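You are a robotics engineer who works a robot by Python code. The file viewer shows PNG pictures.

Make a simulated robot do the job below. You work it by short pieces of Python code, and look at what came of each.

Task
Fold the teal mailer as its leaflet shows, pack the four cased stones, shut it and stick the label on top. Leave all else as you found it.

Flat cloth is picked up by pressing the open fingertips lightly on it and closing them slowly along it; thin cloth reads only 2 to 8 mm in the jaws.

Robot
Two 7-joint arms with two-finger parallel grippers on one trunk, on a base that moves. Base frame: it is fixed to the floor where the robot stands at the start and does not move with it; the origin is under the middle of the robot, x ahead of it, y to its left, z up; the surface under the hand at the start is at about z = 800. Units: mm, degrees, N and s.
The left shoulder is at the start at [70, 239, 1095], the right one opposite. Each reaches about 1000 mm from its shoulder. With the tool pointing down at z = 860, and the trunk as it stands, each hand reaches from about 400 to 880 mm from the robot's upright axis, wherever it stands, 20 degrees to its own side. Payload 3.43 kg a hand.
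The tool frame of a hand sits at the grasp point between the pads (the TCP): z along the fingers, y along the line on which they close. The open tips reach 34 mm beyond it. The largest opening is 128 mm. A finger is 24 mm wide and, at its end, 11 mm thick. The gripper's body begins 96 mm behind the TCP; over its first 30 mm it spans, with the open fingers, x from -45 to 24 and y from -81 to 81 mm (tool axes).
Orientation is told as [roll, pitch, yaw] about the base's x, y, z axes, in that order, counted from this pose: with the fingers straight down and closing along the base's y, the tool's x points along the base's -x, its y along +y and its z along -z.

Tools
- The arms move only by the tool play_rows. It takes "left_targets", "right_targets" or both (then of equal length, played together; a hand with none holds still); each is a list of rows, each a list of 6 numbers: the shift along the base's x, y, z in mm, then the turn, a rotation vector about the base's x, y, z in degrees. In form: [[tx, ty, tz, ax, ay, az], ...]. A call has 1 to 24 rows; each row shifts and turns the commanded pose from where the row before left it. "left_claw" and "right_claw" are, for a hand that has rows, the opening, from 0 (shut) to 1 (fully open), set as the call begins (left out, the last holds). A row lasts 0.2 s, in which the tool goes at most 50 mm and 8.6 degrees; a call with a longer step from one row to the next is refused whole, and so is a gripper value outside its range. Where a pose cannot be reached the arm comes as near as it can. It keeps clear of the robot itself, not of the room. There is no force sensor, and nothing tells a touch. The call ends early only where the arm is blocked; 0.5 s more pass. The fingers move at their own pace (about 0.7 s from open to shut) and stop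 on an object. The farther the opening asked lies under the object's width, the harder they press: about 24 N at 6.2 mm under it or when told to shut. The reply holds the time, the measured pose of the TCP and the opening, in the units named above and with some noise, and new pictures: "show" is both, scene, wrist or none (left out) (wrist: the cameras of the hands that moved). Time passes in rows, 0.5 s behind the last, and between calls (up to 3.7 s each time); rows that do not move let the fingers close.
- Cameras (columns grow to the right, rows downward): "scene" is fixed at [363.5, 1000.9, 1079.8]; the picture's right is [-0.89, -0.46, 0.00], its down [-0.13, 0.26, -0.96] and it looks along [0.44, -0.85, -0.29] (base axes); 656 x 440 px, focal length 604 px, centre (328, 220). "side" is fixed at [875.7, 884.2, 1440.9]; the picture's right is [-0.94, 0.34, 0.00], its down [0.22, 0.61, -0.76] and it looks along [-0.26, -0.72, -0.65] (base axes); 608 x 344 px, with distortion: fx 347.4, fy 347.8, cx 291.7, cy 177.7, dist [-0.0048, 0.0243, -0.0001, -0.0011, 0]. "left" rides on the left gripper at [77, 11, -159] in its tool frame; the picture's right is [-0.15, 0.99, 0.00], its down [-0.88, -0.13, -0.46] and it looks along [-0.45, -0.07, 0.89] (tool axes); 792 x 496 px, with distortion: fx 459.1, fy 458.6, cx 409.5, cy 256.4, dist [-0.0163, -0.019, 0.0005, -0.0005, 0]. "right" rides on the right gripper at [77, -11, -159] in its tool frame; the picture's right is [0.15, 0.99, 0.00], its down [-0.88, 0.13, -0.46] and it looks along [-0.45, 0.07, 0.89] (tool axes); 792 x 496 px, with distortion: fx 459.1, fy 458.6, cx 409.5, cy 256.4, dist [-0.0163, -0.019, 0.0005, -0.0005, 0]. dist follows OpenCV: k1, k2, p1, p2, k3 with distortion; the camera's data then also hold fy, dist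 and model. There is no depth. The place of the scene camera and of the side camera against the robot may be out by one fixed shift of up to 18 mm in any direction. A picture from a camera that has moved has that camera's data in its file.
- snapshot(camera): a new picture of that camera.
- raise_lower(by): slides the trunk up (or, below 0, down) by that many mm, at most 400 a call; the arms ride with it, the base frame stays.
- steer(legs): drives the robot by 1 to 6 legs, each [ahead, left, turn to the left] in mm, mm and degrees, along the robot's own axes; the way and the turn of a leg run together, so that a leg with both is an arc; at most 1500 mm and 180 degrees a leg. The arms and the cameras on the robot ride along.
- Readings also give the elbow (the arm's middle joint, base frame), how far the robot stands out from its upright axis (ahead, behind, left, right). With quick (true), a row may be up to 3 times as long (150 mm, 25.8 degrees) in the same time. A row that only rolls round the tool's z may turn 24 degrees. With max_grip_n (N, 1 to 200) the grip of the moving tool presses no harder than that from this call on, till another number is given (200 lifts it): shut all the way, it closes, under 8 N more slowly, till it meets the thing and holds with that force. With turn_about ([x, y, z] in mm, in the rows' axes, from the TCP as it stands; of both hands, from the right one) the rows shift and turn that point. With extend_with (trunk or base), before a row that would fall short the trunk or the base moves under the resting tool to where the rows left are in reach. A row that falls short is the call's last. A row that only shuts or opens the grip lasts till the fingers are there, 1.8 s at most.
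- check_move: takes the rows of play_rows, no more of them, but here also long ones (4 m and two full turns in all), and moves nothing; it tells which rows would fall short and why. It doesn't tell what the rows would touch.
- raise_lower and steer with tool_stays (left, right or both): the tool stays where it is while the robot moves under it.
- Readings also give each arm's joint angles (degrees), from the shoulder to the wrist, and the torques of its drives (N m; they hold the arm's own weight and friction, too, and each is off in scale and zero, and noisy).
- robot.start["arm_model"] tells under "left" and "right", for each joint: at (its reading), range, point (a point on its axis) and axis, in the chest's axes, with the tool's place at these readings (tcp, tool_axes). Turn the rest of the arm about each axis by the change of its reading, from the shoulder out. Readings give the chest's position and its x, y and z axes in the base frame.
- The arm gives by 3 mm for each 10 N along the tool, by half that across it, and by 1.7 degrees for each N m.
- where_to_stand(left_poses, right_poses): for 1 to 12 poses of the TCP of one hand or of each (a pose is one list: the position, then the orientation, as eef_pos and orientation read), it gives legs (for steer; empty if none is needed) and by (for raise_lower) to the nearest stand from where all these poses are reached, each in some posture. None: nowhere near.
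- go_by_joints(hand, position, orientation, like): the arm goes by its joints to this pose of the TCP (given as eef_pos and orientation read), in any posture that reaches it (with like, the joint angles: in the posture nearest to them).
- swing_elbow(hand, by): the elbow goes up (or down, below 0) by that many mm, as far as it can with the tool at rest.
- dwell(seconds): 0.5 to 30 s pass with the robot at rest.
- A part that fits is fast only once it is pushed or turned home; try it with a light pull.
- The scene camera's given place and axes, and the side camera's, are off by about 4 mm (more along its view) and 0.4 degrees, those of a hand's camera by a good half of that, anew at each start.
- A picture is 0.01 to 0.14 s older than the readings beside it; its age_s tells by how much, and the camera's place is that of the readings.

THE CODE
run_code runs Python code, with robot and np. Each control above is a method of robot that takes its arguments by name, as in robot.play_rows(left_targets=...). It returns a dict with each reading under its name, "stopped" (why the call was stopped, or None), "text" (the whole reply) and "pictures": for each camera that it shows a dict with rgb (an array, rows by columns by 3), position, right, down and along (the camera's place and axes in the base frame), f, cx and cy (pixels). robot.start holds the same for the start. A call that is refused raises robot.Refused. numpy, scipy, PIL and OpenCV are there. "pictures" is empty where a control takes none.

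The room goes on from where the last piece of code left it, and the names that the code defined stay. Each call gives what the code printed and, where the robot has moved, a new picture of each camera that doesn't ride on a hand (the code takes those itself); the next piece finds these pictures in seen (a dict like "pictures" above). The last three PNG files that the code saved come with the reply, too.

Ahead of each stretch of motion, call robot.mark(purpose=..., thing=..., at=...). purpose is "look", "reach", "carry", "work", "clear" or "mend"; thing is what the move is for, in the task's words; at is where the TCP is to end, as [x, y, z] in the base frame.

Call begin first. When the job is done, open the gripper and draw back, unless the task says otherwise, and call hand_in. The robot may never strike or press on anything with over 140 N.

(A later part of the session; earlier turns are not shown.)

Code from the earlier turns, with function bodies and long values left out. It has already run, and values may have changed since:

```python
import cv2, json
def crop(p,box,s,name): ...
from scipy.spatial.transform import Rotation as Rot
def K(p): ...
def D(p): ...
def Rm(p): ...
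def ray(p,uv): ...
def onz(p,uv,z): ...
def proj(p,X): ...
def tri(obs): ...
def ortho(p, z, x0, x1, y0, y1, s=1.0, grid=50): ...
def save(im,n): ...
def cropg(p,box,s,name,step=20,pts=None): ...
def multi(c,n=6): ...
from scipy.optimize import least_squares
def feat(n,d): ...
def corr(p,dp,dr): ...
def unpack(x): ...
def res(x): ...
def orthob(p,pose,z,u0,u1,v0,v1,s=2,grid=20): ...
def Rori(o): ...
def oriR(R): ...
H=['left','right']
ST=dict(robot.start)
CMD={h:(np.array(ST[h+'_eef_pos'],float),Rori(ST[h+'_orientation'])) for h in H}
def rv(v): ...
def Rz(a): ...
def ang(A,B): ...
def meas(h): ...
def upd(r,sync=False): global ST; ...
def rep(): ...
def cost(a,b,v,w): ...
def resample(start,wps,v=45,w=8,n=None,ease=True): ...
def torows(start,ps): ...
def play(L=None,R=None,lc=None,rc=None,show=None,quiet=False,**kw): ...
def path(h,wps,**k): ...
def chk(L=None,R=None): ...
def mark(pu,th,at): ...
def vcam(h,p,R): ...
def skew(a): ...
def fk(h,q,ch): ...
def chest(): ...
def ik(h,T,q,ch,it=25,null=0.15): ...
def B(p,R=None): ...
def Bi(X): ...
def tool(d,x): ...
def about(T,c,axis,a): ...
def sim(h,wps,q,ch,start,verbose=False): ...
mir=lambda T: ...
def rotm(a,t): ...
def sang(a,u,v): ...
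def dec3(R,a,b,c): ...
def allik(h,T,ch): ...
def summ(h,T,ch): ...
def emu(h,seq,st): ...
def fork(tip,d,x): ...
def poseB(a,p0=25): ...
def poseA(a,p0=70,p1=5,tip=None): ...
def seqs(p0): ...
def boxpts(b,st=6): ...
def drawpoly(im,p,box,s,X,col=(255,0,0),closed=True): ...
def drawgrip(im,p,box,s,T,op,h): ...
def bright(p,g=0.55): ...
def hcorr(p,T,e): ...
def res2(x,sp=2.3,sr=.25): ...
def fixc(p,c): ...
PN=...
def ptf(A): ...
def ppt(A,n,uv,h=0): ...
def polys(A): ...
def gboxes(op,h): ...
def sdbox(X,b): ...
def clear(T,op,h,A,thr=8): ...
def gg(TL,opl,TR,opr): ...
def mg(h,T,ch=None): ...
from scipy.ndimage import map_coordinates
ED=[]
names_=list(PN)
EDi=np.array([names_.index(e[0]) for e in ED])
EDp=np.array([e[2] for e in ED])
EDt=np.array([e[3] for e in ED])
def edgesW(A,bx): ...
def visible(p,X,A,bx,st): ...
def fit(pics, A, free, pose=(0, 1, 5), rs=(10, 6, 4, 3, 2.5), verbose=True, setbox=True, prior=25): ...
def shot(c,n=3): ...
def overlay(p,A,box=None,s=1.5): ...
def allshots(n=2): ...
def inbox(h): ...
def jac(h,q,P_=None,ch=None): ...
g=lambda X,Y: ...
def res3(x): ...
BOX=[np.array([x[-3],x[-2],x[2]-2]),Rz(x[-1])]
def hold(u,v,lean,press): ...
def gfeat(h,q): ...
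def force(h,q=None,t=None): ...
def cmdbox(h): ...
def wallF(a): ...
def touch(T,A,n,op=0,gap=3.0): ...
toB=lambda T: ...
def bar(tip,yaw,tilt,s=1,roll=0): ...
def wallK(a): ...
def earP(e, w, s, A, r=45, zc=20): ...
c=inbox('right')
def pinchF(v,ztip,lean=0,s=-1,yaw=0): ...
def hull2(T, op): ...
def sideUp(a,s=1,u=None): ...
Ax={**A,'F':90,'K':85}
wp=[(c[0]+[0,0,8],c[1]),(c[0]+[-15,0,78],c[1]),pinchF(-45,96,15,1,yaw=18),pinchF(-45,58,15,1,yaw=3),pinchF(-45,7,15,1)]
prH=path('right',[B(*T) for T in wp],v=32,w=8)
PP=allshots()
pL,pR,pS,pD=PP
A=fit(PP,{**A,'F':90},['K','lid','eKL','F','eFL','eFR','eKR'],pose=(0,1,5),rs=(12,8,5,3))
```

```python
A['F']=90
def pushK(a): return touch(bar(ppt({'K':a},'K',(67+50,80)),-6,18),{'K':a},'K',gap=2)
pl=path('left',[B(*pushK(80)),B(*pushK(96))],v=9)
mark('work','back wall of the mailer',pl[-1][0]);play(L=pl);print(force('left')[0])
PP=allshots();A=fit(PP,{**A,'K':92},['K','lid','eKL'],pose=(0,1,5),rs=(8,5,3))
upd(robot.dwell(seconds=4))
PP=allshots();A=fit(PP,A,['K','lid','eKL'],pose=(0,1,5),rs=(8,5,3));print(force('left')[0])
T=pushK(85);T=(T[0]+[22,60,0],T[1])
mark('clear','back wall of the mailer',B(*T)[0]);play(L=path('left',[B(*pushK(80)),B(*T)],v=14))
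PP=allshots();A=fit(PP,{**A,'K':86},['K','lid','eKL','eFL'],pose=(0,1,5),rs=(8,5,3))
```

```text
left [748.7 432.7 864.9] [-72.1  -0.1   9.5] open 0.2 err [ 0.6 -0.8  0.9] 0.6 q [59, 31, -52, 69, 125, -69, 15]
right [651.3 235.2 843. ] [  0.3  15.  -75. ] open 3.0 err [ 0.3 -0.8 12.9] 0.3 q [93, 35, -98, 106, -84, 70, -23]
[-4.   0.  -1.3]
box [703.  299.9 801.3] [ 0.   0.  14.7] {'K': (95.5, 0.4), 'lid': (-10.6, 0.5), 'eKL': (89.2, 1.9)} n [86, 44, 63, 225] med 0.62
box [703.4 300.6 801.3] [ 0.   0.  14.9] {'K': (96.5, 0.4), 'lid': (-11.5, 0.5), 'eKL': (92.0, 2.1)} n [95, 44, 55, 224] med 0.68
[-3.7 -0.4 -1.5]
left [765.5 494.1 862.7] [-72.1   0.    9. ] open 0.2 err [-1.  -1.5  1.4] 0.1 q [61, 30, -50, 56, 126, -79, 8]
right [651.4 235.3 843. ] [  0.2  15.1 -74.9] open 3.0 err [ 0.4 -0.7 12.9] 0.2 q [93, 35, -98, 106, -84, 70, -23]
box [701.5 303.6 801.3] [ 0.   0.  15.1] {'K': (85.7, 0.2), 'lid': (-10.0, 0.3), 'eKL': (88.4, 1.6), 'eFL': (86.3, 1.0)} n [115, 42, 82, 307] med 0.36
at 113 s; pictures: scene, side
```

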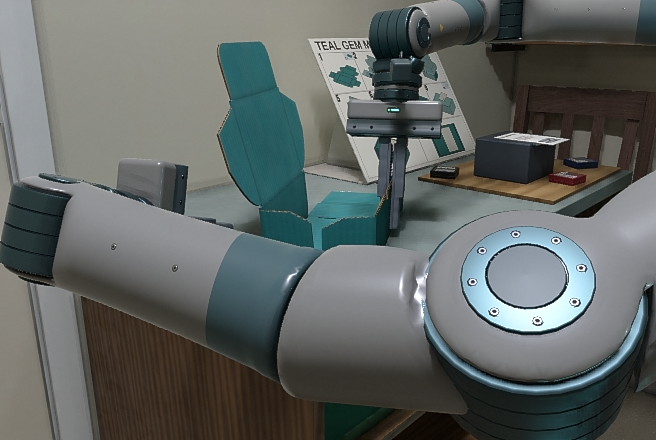

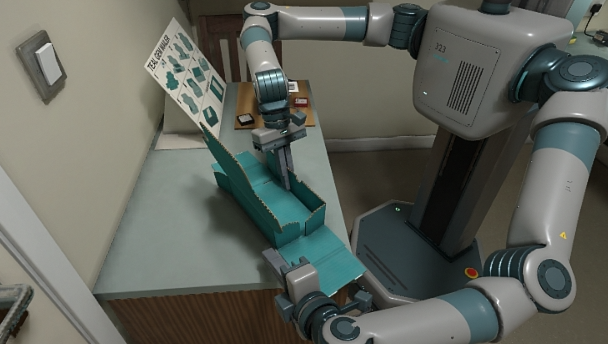

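```python
def sideUp(a,s=1,u0=-12):
    f=lambda xs,ys:np.interp(a,xs,ys);n='o'+('L' if s>0 else 'R');Aa={n:a}
    r=f([0,20,60,90],[134,125,62,58]);u=f([0,15,60],[44,44,u0])
    return touch(bar(ppt(Aa,n,(u,s*(108+r))),0,f([0,15,50,90],[0,0,6,16]),s),Aa,n,gap=2.5)
def wrap(phi,w,s=1,u0=-12,tau=None,gap=1.5):
    tau=np.interp(phi,[0,60,120,150,180],[16,40,68,82,91]) if tau is None else tau
    t,p=np.radians([tau,phi]);h2=np.array([108,74.5])+6.7*np.array([-np.sin(p/2),np.cos(p/2)])
    e=np.array([-np.sin(p),np.cos(p)]);no=np.array([np.cos(p),np.sin(p)]);k=np.array([np.sin(t),-np.cos(t)])
    v1=109.5+gap;z1=(1.5+h2@no+w*(k@no)-v1*no[0])/no[1]
    P1=np.array([v1,z1]);tc=P1-k*w/2;r2=(P1-k*w-h2)@e
    return bar((u0,s*tc[0],tc[1]),0,tau,s),74.5-z1,r2
cH=inbox('right')
for phi in (20,30,45,60,80,100,120,135,145,152):
    T,r1,r2=wrap(phi,42);Ax={**A,'oL':90,'sL':phi/2,'iL':phi/2,'eFL':90,'eKL':90}
    print(phi,T[0]+34*T[1][:,2],round(r1),round(r2),{k:v for k,v in clear(T,42,'left',Ax).items() if k[0]=='B' or k[2] in 'oi'},mg('left',T),gg(T,42,cH,3))
S0=sideUp(0);S0=(S0[0]+[0,0,-7],S0[1]);Spre=(S0[0]+[0,45,0],S0[1])
pl=path('left',[B(*bar((75,270,35),0,8)),B(Spre[0]+[0,0,14],Spre[1]),B(*Spre),B(*S0)],v=28)
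print([clear(toB(T),0,'left',A,10) for T in pl])
plS=resample(B(*S0),[B(*sideUp(a)) for a in range(0,91,5)],v=18,w=5)
print([{k:v for k,v in clear(toB(T),0,'left',{**A,'oL':90},10).items() if 'table' in k} for T in plS]);chk(L=pl+plS+[B(*wrap(p,42)[0]) for p in (45,80,120,150)])
```

```text
20 [-12.  102.5 101.8] -8 42 {'f:oL': 6.0, 'f:iL': 0.9} (37, 44) 124
30 [-12.  101.1  91.4] 2 33 {'f:oL': 3.4, 'f:iL': 1.6} (39, 44) 129
45 [-12.   99.3  83.3] 9 27 {'f:oL': 3.0, 'f:iL': 2.1} (41, 43) 133
60 [-12.   97.5  77.9] 13 25 {'f:oL': 3.1, 'f:iL': 1.5} (43, 43) 131
80 [-12.   95.1  71.8] 16 25 {'f:oL': 3.7, 'f:iL': 1.4} (43, 43) 121
100 [-12.   93.1  64.5] 21 28 {'f:oL': 3.8, 'f:iL': 2.5} (44, 44) 95
120 [-12.   91.5  54.3] 28 34 {'f:oL': 3.0, 'f:iL': 1.8} (45, 45) 69
135 [-12.   90.7  42.4] 38 43 {'f:oL': 3.1, 'f:iL': 2.6} (46, 46) 55
145 [-12.   90.3  29.8] 49 54 {'f:oL': 3.0, 'f:iL': 2.1} (42, 42) 47
152 [-12.   90.2  16.1] 61 66 {'f:oL': 3.3, 'f:iL': 1.5} (40, 40) 42
[{}, {}, {}, {}, {}, {}, {}, {}, {}, {'f:iL': 8.5}, {'f:iL': 8.5}]
[{}, {}, {}, {}, {}, {}, {}, {}, {}, {'B:table': 20.7}, {'B:table': 15.6}, {'B:table': 18.4}]
every row is in reach
at 113 s; pictures: scene, side
```

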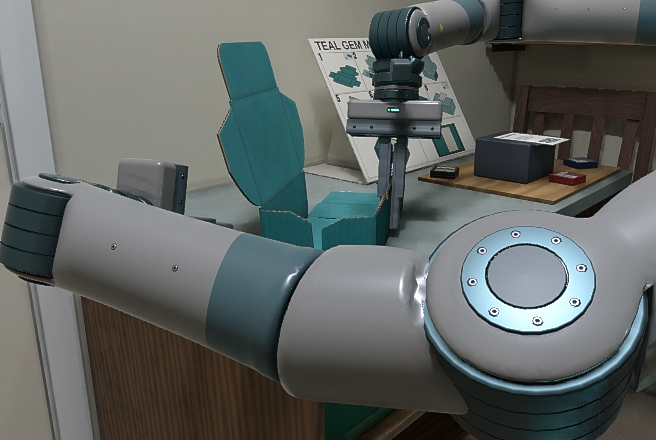

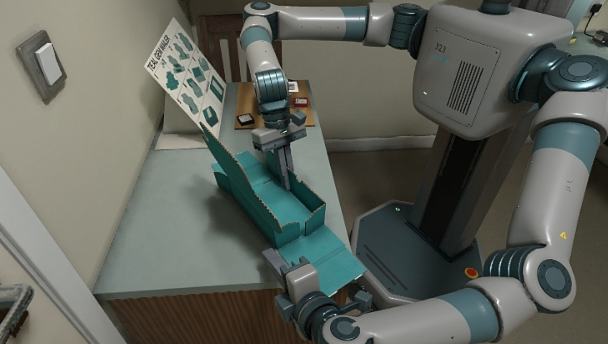

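```python
mark('reach','left side wall of the mailer',pl[-1][0]);play(L=pl,quiet=True)
plS=resample(B(*S0),[B(*sideUp(a)) for a in list(range(0,86,5))+[88]],v=16,w=5)
mark('work','left side wall of the mailer',plS[-1][0]);play(L=plS);print(force('left')[0],force('right')[0])
PP=allshots();pL,pR,pS,pD=PP
A=fit(PP,{**A,'oL':88,'sL':4,'iL':4,'eFL':89,'eKL':89},['K','lid','oL','iL'],pose=(0,1,5),rs=(12,8,5,3))
save(np.hstack([overlay(pD,A,(190,70,390,310),2.5),overlay(bright(pL,.8),A,s=1.21)[:600]]),'a.png')
```

```text
left [649.3 442.5 869.8] [-74.4   0.   15.3] open 0.2 err [-2.  -1.1  0.4] 0.2 q [48, 46, -51, 96, 126, -53, 24]
right [651.5 235.4 842.8] [  0.2  15.1 -74.9] open 3.0 err [ 0.5 -0.6 12.7] 0.2 q [93, 35, -98, 106, -84, 70, -23]
[ 0.1 -1.6 -0.1] [  3.3   2.2 -25.2]
box [699.8 306.7 801.3] [ 0.   0.  15.2] {'K': (84.9, 0.4), 'lid': (-11.4, 0.6), 'oL': (93.0, 0.9), 'iL': (-12.8, 1.8)} n [129, 40, 85, 300] med 0.53
at 119 s; pictures: scene, side, a.png
```

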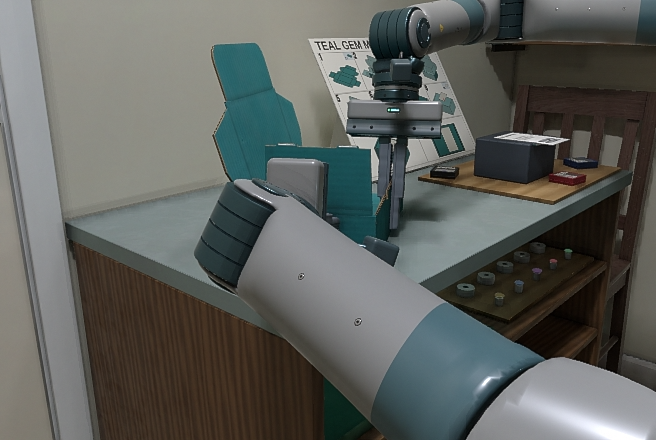

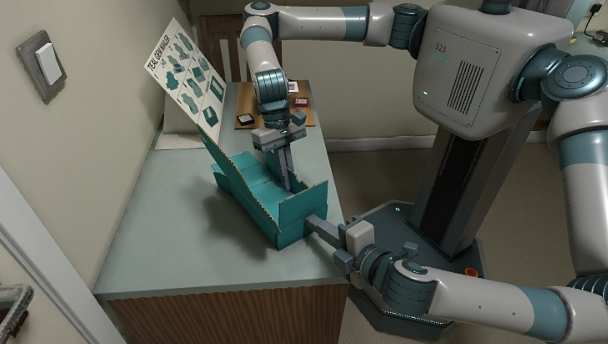

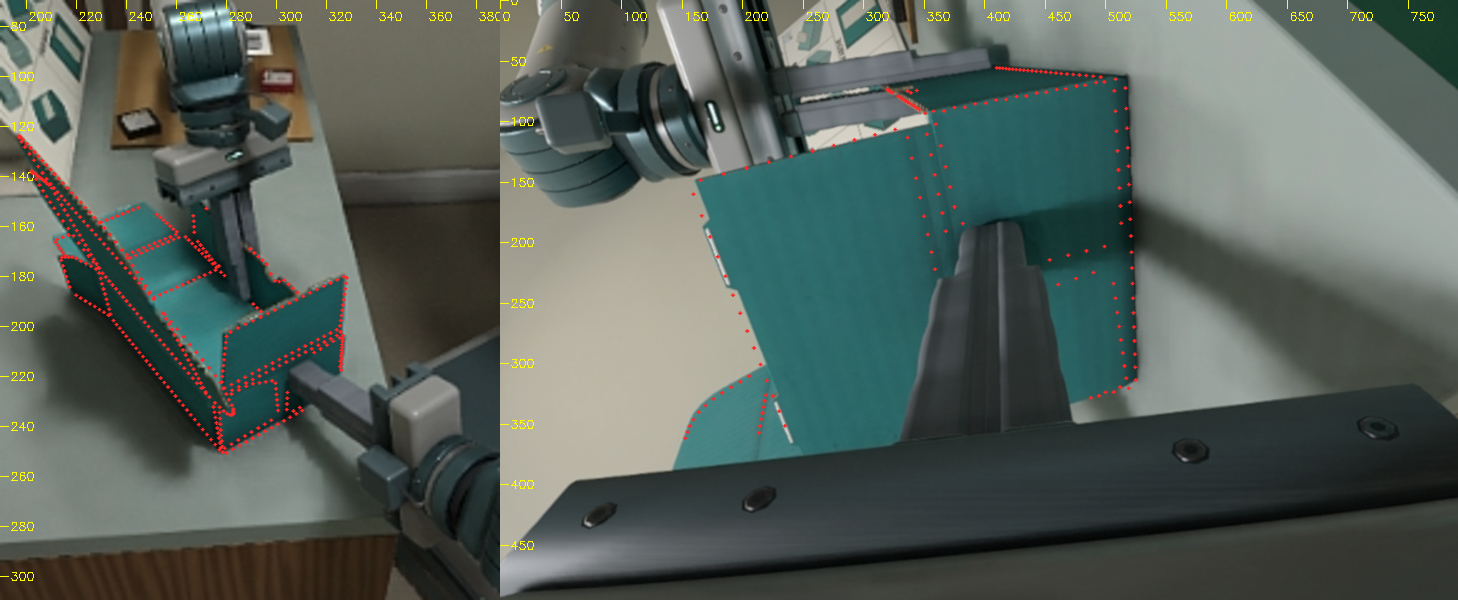

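```python
def edgesW(A,bx,o=None):
    T=ptf(A);t=np.array([T[n][0] for n in names_])[EDi];R=np.array([T[n][1] for n in names_])[EDi]
    X=(np.einsum('nij,nj->ni',R,EDp)+t)@bx[1].T+bx[0];N=R[:,:,2]@bx[1].T
    return X,np.einsum('nij,nj->ni',R,EDt)@bx[1].T,N
import inspect
def visible(p,X,A,bx,st):
    o=np.array(p['position']);vis=np.ones(len(X),bool);T=ptf(A);Dv=X-o;Ln=np.linalg.norm(Dv,axis=1)
    for i,n in enumerate(names_):
        R=bx[1]@T[n][1];t=bx[0]+bx[1]@T[n][0];ol=R.T@(o-t);dl=Dv@R
        s=(1-ol[2])/(dl[:,2]+1e-9);hit=ol[:2]+dl[:,:2]*s[:,None];q=np.array(PN[n][3],'f4');dep=np.abs(ol[2]+dl[:,2]-1)
        for j in np.where((s>0)&(s<1)&(dep>1.2)&(EDi!=i)&vis&(hit>q.min(0)-2).all(1)&(hit<q.max(0)+2).all(1))[0]:
            if cv2.pointPolygonTest(q,(float(hit[j,0]),float(hit[j,1])),True)>-1.5: vis[j]=False
    ch=(np.array(st['chest position']),np.array(st['chest axes']).T)
    for h in H:
        P_,R=np.array(st[h+'_eef_pos']),Rori(st[h+'_orientation']);ol=R.T@(o-P_);dl=Dv@R
        f,b=gboxes(st[h+'_opening'],h)
        for bb in f+b:
            bb=np.array(bb,float)+[-2,2]
            if sdbox(ol[None],bb)[0]<3: continue
            t0=(bb[:,0]-ol)/(dl+1e-9);t1=(bb[:,1]-ol)/(dl+1e-9);lo=np.minimum(t0,t1).max(1);hi=np.maximum(t0,t1).min(1)
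            vis&=~((lo<hi)&(hi>0)&(lo<1))
        pts=fk(h,st[h+'_joint angles'],ch)[2]
        for a,b_,rad in ((pts[1],pts[3],70),(pts[3],pts[5],60)):
            for c in np.linspace(a,b_,12):
                s=np.clip(((c-o)@Dv.T)/Ln**2,0,1);vis&=np.linalg.norm(o+Dv*s[:,None]-c,axis=1)>rad
    return vis
def fit(pics,A,free,pose=(0,1,5),rs=(10,6,4,3,2.5),verbose=True,setbox=True,prior=25):
    A=dict(A);pose=list(pose);b0=[BOX[0].copy(),BOX[1].copy()];a0=np.array([A.get(n.split('+')[0],0) for n in free],float)
    def un(x):
        e=np.zeros(6);e[pose]=x[:len(pose)];Ac=dict(A)
        for n,v in zip(free,x[len(pose):]):
            for m in n.split('+'): Ac[m]=float(v)
        return Ac,[b0[0]+b0[1]@e[:3],b0[1]@rv(e[3:])]
    x=np.r_[np.zeros(len(pose)),a0];ims=[cv2.GaussianBlur((255*(p['rgb']/255.)**.7).astype('f4'),(0,0),0.7) for p in pics]
    for r_ in rs:
        Ac,bx=un(x);X,Tn,N=edgesW(Ac,bx);use=np.array([e[1] is None or abs(Ac.get(e[1],0))>35 for e in ED]);M=[]
        for p,im in zip(pics,ims):
            Cc=(X-p['position'])@Rm(p).T;ok=use&(Cc[:,2]>30)&(np.hypot(Cc[:,0],Cc[:,1])<1.15*Cc[:,2])
            sg=1.4*np.sign(((p['position']-X)*N).sum(1))[:,None];Xs=X+sg*N
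            ok&=visible(p,Xs,Ac,bx,p.get('st',ST));idx=np.where(ok)[0]
            if len(idx)==0: continue
            uv=proj(p,Xs[idx]);tn=proj(p,Xs[idx]+Tn[idx])-uv;tl=np.linalg.norm(tn,axis=1);tn/=tl[:,None];nn=np.c_[-tn[:,1],tn[:,0]]
            sc=p['f']/Cc[idx,2];rr=np.clip(r_*sc,1.6,28);ss=np.linspace(-1,1,41)
            G=uv[:,None,:]+nn[:,None,:]*(rr[:,None]*ss)[:,:,None]
            smp=lambda Q:np.stack([map_coordinates(im[...,c],[Q[...,1],Q[...,0]],order=1,mode='nearest') for c in range(3)],-1)
            c1=sum(smp(G+nn[:,None,:]*1.0+tn[:,None,:]*k) for k in(-1.5,0,1.5))/3;c0=sum(smp(G-nn[:,None,:]*1.0+tn[:,None,:]*k) for k in(-1.5,0,1.5))/3
            teal=lambda c:(c[...,1]+c[...,2])/2-c[...,0]
            g=np.abs(teal(c1)-teal(c0))+0.25*np.abs((c1-c0).mean(-1));g*=(np.maximum(teal(c1),teal(c0))>12)
            j=(g*(1-.35*ss**2)).argmax(1);gm=g[np.arange(len(j)),j];Q=G[np.arange(len(j)),j]
            k=(gm>2.5)&(j>0)&(j<40)&(Q>3).all(1)&(Q[:,0]<im.shape[1]-4)&(Q[:,1]<im.shape[0]-4)&(tl>.15*sc)
            if k.any(): M.append((p,idx[k],Q[k],nn[k],np.minimum(gm[k]/15,1)/np.hypot(.7,sc[k]*1.3),sg[idx[k]]))
        def rs_(x):
            Xw,_,Nw=edgesW(*un(x));return np.concatenate([((proj(p,Xw[i]+sg*Nw[i])-Q)*nn).sum(1)*w for p,i,Q,nn,w,sg in M]+[(x-np.r_[np.zeros(len(pose)),a0])/prior])
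        s=least_squares(rs_,x,loss='cauchy',f_scale=max(.8,r_/4),max_nfev=12);x=s.x
    Ac,bx=un(x);sd=np.sqrt(np.diag(np.linalg.inv(s.jac.T@s.jac)))
    if verbose: print('box',bx[0],np.round(Rot.from_matrix(bx[1]).as_euler('xyz',degrees=True),1),{n:(round(float(v),1),round(float(e),1)) for n,v,e in zip(free,x[len(pose):],sd[len(pose):])},'n',[len(m[1]) for m in M],'med',round(float(np.median(np.abs(s.fun))),2))
    if setbox: BOX[0],BOX[1]=bx
    return Ac
def overlay(p,A,box=None,s=1.5):
    box=box or (0,0,p['rgb'].shape[1],p['rgb'].shape[0]);im=cropg(p,box,s,None,step=50 if s<2.5 else 20)
    X,_,N=edgesW(A,BOX);X=X+1.4*np.sign(((p['position']-X)*N).sum(1))[:,None]*N;Cc=(X-p['position'])@Rm(p).T;ok=(Cc[:,2]>30)&(np.hypot(Cc[:,0],Cc[:,1])<1.15*Cc[:,2])&visible(p,X,A,BOX,p.get('st',ST))
    if ok.any():
        for q in (proj(p,X[ok])+.5-box[:2])*s: cv2.circle(im,(int(q[0]*4),int(q[1]*4)),5,(255,40,40),-1,cv2.LINE_AA,2)
    return im
A.update(oL=88,sL=2,iL=2)
A=fit(PP,A,['K','lid','oL','sL+iL'],pose=(0,1,2,5),rs=(8,5,3,2.5))
for p in PP: fit([p],A,[],pose=(0,1),setbox=False,rs=(4,3))
c=inbox('left');print(c[0]+34*c[1][:,2],clear(c,0,'left',A));c=inbox('right');print(c[0]+34*c[1][:,2])
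```

```text
box [700.5 306.3 800.9] [ 0.   0.  15.4] {'K': (85.4, 0.5), 'lid': (-12.1, 0.7), 'oL': (93.6, 1.2), 'sL+iL': (-4.2, 1.2)} n [128, 44, 85, 301] med 0.4
box [700.1 306.1 800.9] [ 0.   0.  15.4] {} n [125] med 0.32
box [703.1 302.2 800.9] [ 0.   0.  15.4] {} n [43] med 0.06
box [702.  305.7 800.9] [ 0.   0.  15.4] {} n [86] med 0.27
box [699.9 305.5 800.9] [ 0.   0.  15.4] {} n [301] med 0.42
[-13.3 112.1  59.8] {'f:eFL': 4.3, 'f:oL': 5.6, 'f:sL': 7.0, 'B:table': 17.7}
[-65.9 -46.6   9.1]
at 119 s; pictures: none, as the robot has not moved
```

```python
BOX[0]=np.array([700.6,305.8,801.2]);BOX[1]=Rz(15.3)
mark('work','left inner wall of the mailer',B(*wrap(120,42)[0])[0])
play(L=path('left',[B(*bar((-12,119,84),0,22))],v=14),quiet=True)
pl=path('left',[B(*wrap(p,42)[0]) for p in (30,45,60,75,90,105,120)],v=8,w=5);print(len(pl))
play(L=pl,lc=42);print(force('left')[0],force('right')[0])
PP=allshots();pL,pR,pS,pD=PP
A=fit(PP,{**A,'oL':89,'sL':60,'iL':60},['K','lid','oL','sL+iL'],pose=(0,1,5),rs=(10,6,4,3))
save(np.hstack([overlay(pD,A,(220,130,360,270),4.3)[:600],overlay(bright(pL,.8),A,s=1.21)[:600]]),'a.png')
```

```text
12
left [660.4 402.3 891. ] [-22.   -0.3  15.5] open 42.6 err [-1.1 -0.9  4. ] 0.4 q [83, 34, -77, 100, 93, -79, 69]
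right [651.5 235.5 842.8] [  0.3  15.1 -74.9] open 3.0 err [ 0.5 -0.5 12.7] 0.3 q [93, 35, -98, 106, -84, 70, -23]
[ 1.8 -0.5 -7.4] [  2.6   0.6 -25. ]
box [701.3 305.  801.2] [ 0.   0.  15.1] {'K': (85.0, 0.4), 'lid': (-11.3, 0.6), 'oL': (92.0, 0.4), 'sL+iL': (56.2, 0.3)} n [190, 54, 191, 287] med 0.43
at 123 s; pictures: scene, side, a.png
```

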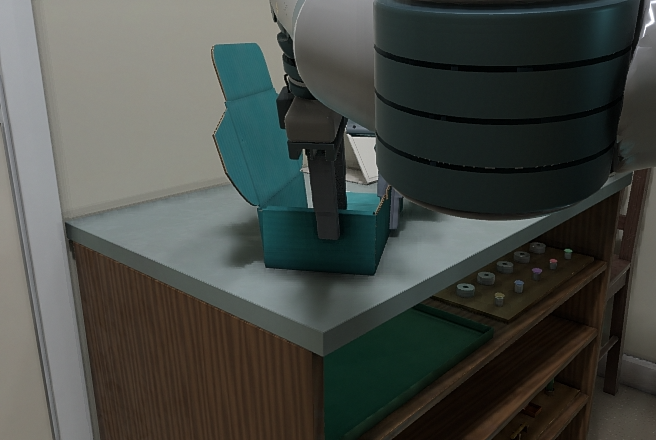

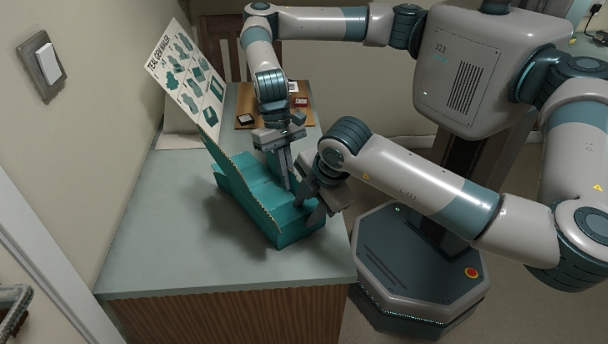

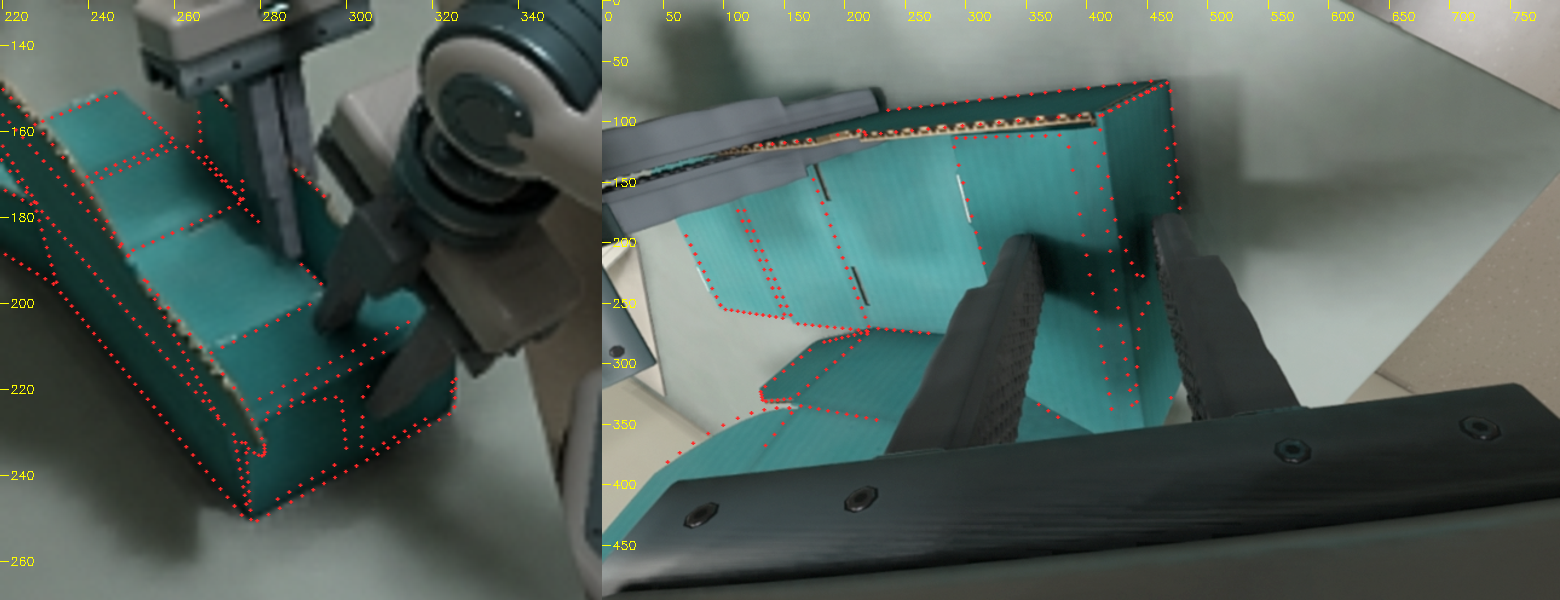

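```python
pl=path('left',[B(*wrap(p,42)[0]) for p in (128,135,141,146,150,151.5)],v=7,w=4)
mark('work','left inner wall of the mailer',pl[-1][0]);play(L=pl);print(force('left')[0],force('right')[0])
PP=allshots();pL,pR,pS,pD=PP
A=fit(PP,{**A,'oL':90,'sL':75,'iL':75},['K','lid','oL','sL','iL'],pose=(0,1,5),rs=(8,6,4,3))
c=inbox('left');print(hull2(c,42))
save(np.hstack([overlay(pD,A,(220,130,360,270),4.3)[:600],overlay(bright(pL,.8),A,(150,30,600,380),1.72)[:600]]),'a.png')
```

```text
left [664.6 390.2 854.5] [-7.6 -0.2 15.1] open 42.6 err [-0.5 -3.   2.3] 0.2 q [85, 26, -84, 96, 88, -87, 73]
right [651.6 235.5 842.7] [  0.3  15.1 -74.9] open 3.0 err [ 0.6 -0.5 12.6] 0.3 q [93, 35, -98, 106, -84, 69, -23]
[ 0.2  0.7 -5.6] [  3.   -0.1 -25.3]
box [701.8 304.8 801.2] [ 0.  0. 15.] {'K': (87.0, 0.5), 'lid': (-13.0, 0.6), 'oL': (90.3, 0.6), 'sL': (72.6, 7.9), 'iL': (74.5, 7.9)} n [142, 42, 196, 244] med 0.4
[array([-13.7,  66.8,  22.4]), array([-13.7, 108.4,  16.8])]
at 125 s; pictures: scene, side, a.png
```

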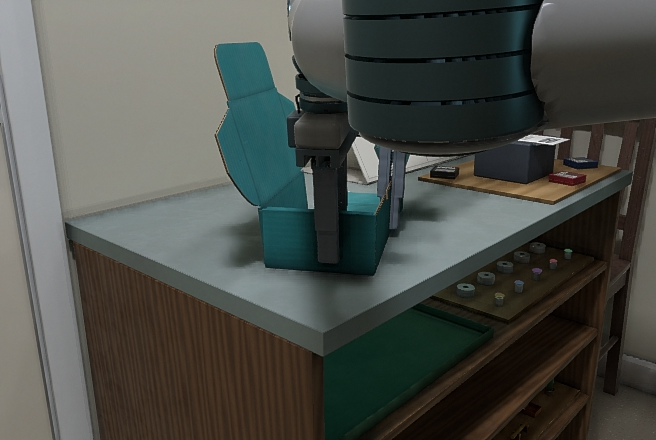

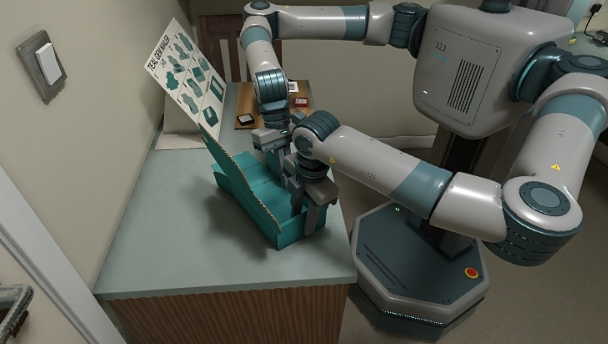

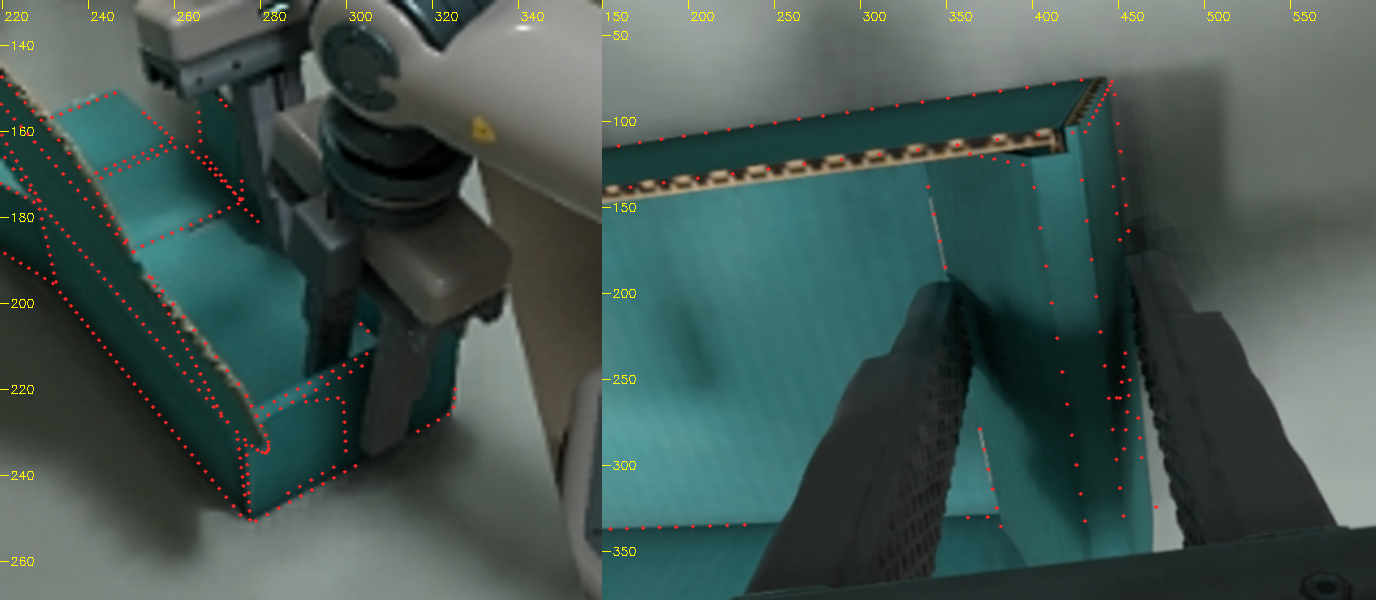

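```python
def strad(v,z,tau=90,s=1,u0=-12): return bar((u0,s*v,z),0,tau,s)
def off(h): return Bi(meas(h)[0])-Bi(CMD[h][0])
print(off('left'))
o=np.array([0,1.5,0])
mark('work','left inner wall of the mailer',B(*strad(103.7,15))[0])
play(L=path('left',[B(*strad(92.5+1.5,15))],n=2),quiet=True);print(hull2(inbox('left'),42.6),force('left')[0])
play(L=path('left',[B(*strad(97.5+1.5,15))],n=1),lc=32,quiet=True);print(hull2(inbox('left'),ST['left_opening']),force('left')[0])
play(L=path('left',[B(*strad(103+1,15,91))],n=1),lc=22,quiet=True);print(hull2(inbox('left'),ST['left_opening']),force('left')[0])
play(L=[CMD['left']],lc=0);print(hull2(inbox('left'),ST['left_opening']),force('left')[0],force('right')[0])
PP=allshots();pL,pR,pS,pD=PP
A=fit(PP,{**A,'oL':90,'sL':90,'iL':90},['K','lid','oL'],pose=(0,1,5),rs=(6,4,3))
save(np.hstack([cropg(pS,(240,170,410,290),5,None),cropg(bright(pL,.7),(280,40,520,380),1.765,None)[:600]]),'a.png')
```

```text
[-1.3 -2.8  2.3]
[array([-13.2,  70.6,  17.7]), array([-13.2, 113.2,  17.5])] [ 1.3  1.7 -5. ]
[array([-14.4,  80.1,  16.5]), array([-14.4, 112.9,  16.3])] [ 1.1  1.9 -3.9]
[array([-13.6,  87.3,  16.5]), array([-13.6, 110.9,  16.7])] [ 1.4  6.3 -4.3]
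left [661.6 402.2 853.6] [ 0.7 -0.1 15.1] open 8.6 err [-1.8  0.6  3.4] 0.3 q [87, 23, -87, 94, 87, -92, 74]
right [651.8 235.5 842.7] [  0.3  15.1 -75. ] open 3.0 err [ 0.8 -0.5 12.6] 0.3 q [93, 35, -98, 106, -84, 69, -23]
[array([-13.5, 100.6,  18.4]), array([-13.5, 109.2,  18.5])] [ 0.4 -4.7 -6.8] [  2.1   1.8 -24.6]
box [701.9 304.6 801.2] [ 0.   0.  14.9] {'K': (86.9, 0.5), 'lid': (-12.5, 0.7), 'oL': (90.5, 0.8)} n [91, 43, 210, 243] med 0.45
at 128 s; pictures: scene, side, a.png
```

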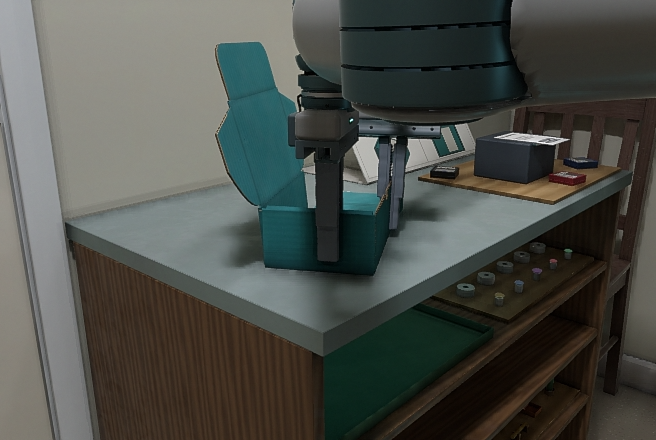

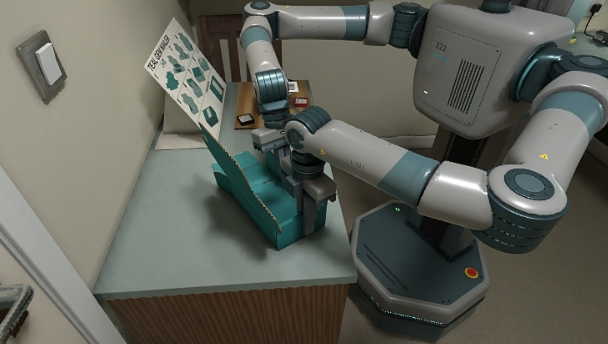

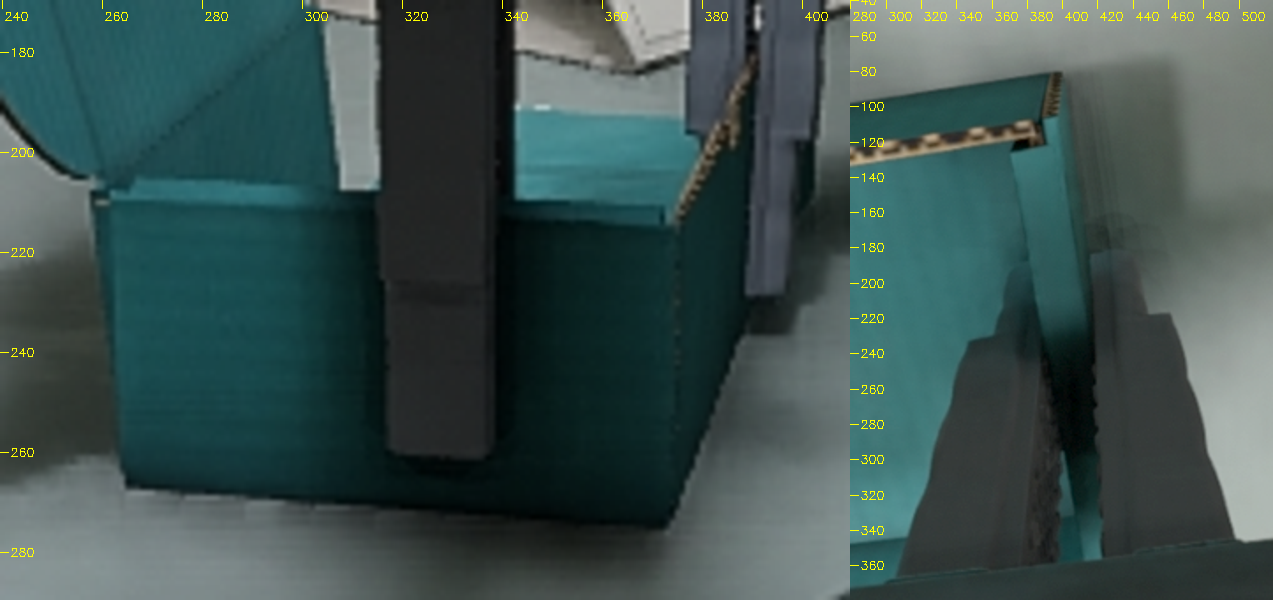

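```python
mark('work','left inner wall of the mailer',B(*strad(104,7,91))[0])
play(L=path('left',[B(*strad(103.5,6,91))],n=3),quiet=True);print(hull2(inbox('left'),ST['left_opening']),force('left')[0])
p1=shot('left',2)
play(L=path('left',[B(*strad(101,16,90))],n=2),lc=24);print(hull2(inbox('left'),ST['left_opening']),force('left')[0])
PP=allshots();pL,pR,pS,pD=PP
save(np.hstack([cropg(bright(p1,.7),(280,40,520,380),1.765,None)[:600],cropg(bright(pL,.7),(280,40,520,380),1.765,None)[:600],cropg(pS,(240,170,410,290),5,None)[:600]]),'a.png')
```

```text
[array([-13.7, 100.6,  18.4]), array([-13.7, 109.5,  18.4])] [  3.8  -7.3 -25. ]
left [663.3 396.3 852.5] [ 0.   0.2 14.9] open 24.0 err [-1.  -2.8  1.3] 0.2 q [87, 23, -87, 94, 87, -92, 74]
right [652.9 234.9 841.5] [  0.2  15.1 -75. ] open 3.0 err [ 1.9 -1.1 11.4] 0.2 q [93, 35, -98, 106, -84, 69, -23]
[array([-13.8,  86.6,  17.3]), array([-13.8, 110.6,  17.3])] [ 0.8  1.6 -3. ]
at 130 s; pictures: scene, side, a.png
```

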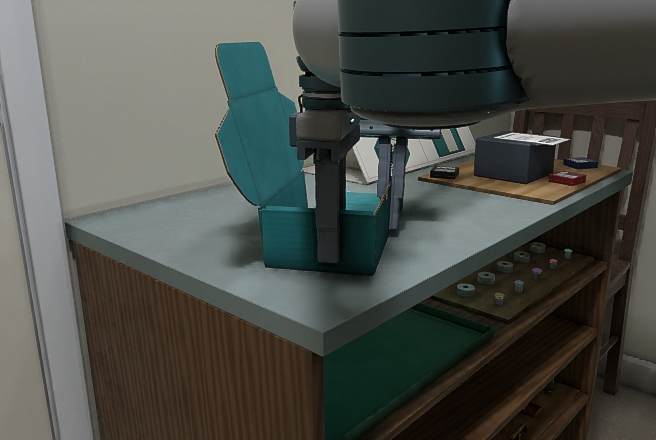

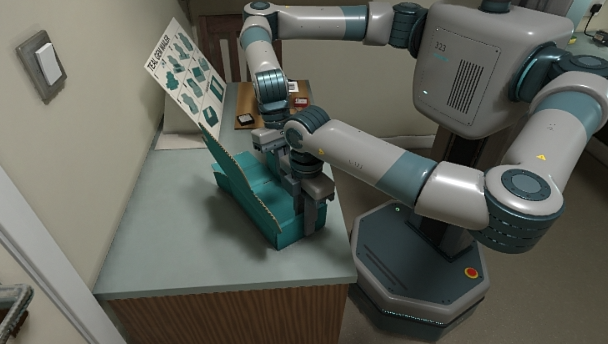

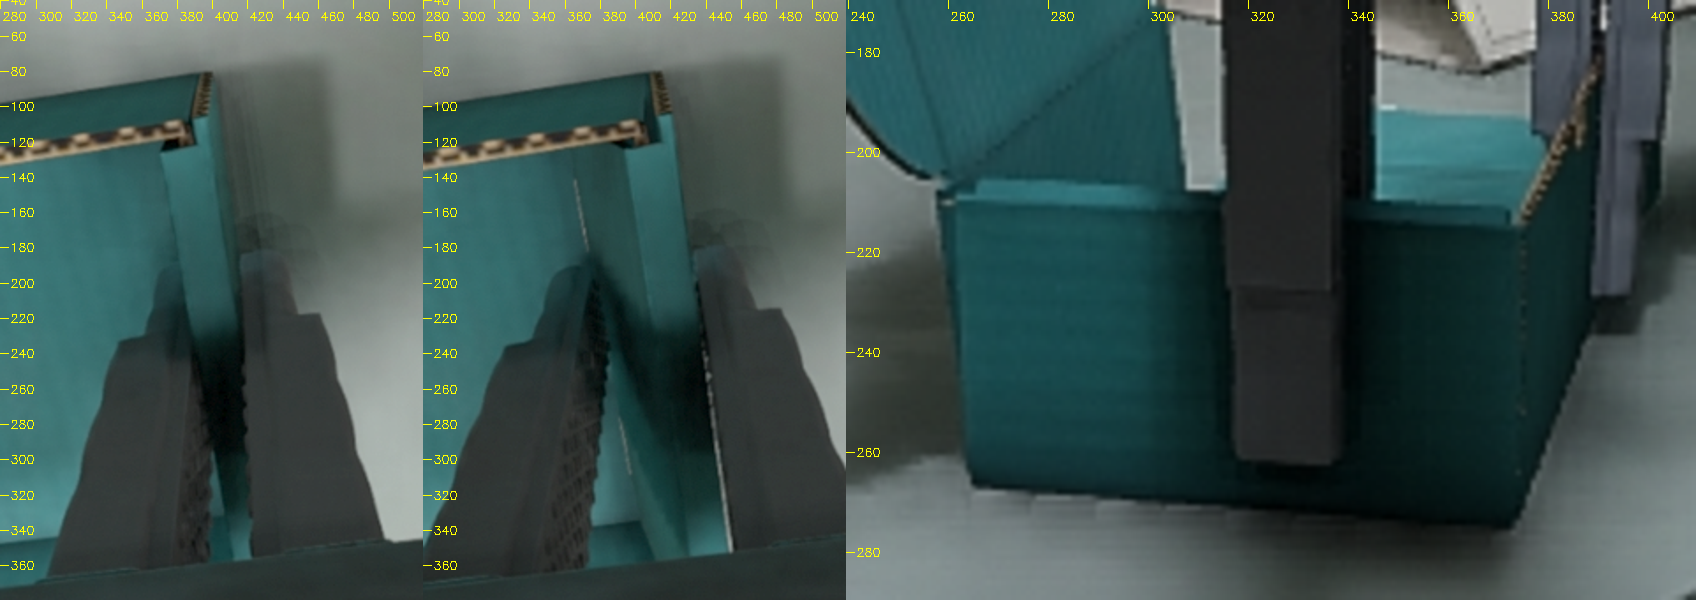

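```python
mark('work','left inner wall of the mailer',B(*strad(104,8,91))[0])
play(L=path('left',[B(*strad(104.5,16,90.5))],n=2)+[B(*strad(104.5,16,90.5))]*3,lc=0,max_grip_n=11,quiet=True);print(hull2(inbox('left'),ST['left_opening']),force('left')[0])
p0=shot('left',2)
play(L=path('left',[B(*strad(105,0,90.5))],n=5),quiet=True);print(hull2(inbox('left'),ST['left_opening']),force('left')[0])
p1=shot('left',2);pS=shot('scene')
save(np.hstack([cropg(bright(p0,.7),(280,40,520,380),1.765,None)[:600],cropg(bright(p1,.7),(280,40,520,380),1.765,None)[:600],cropg(pS,(240,170,410,290),5,None)[:600]]),'a.png')
```

```text
[array([-14. ,  99.2,  17.7]), array([-14.1, 109. ,  17.7])] [ 1.5 -3.2 -4.4]
[array([-11.9,  98.9,  10.6]), array([-11.9, 108.4,  10.6])] [  2.9  -3.2 -20.1]
at 133 s; pictures: scene, side, a.png
```

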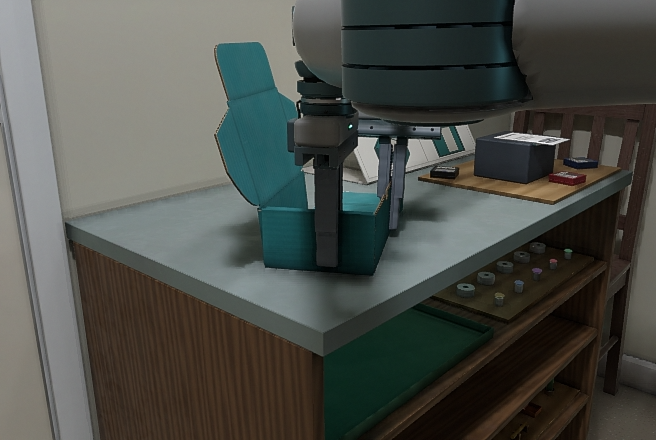

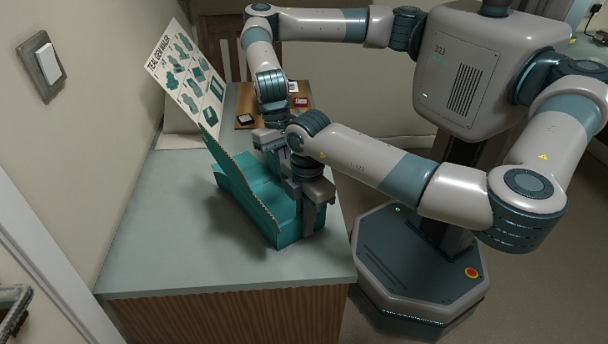

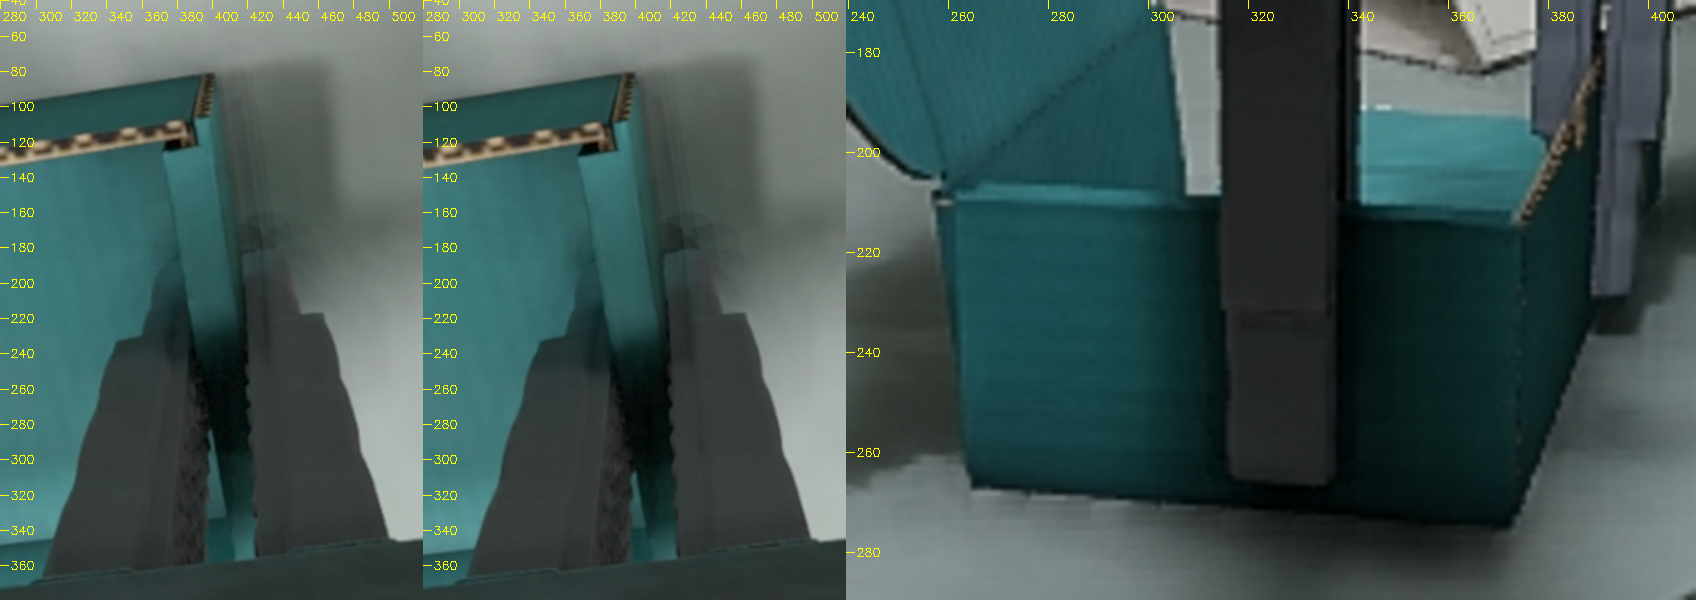

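```python
play(L=path('left',[B(*strad(104.5,9,90.3))],n=1),quiet=True)
play(L=path('left',[B(*strad(103,14,90))],n=2),lc=26,max_grip_n=200);print(hull2(inbox('left'),ST['left_opening']),force('left')[0])
pL=shot('left',3);pS=shot('scene')
save(np.hstack([cropg(bright(pL,.7),(280,40,520,380),2.5,None)[:850],cropg(pS,(240,150,410,300),5.67,None)[:850]]),'a.png')
```

```text
left [661.7 398.5 851. ] [ 0.5 -0.2 14.9] open 26.3 err [-2.1 -2.5  1.8] 0.5 q [89, 23, -88, 94, 89, -92, 74]
right [652.9 234.8 841.4] [  0.5  15.1 -75. ] open 3.0 err [ 1.9 -1.2 11.3] 0.5 q [93, 35, -97, 107, -84, 70, -23]
[array([-14.5,  88.3,  15.7]), array([-14.5, 114.6,  15.9])] [ 0.6  0.5 -3. ]
at 134 s; pictures: scene, side, a.png
```

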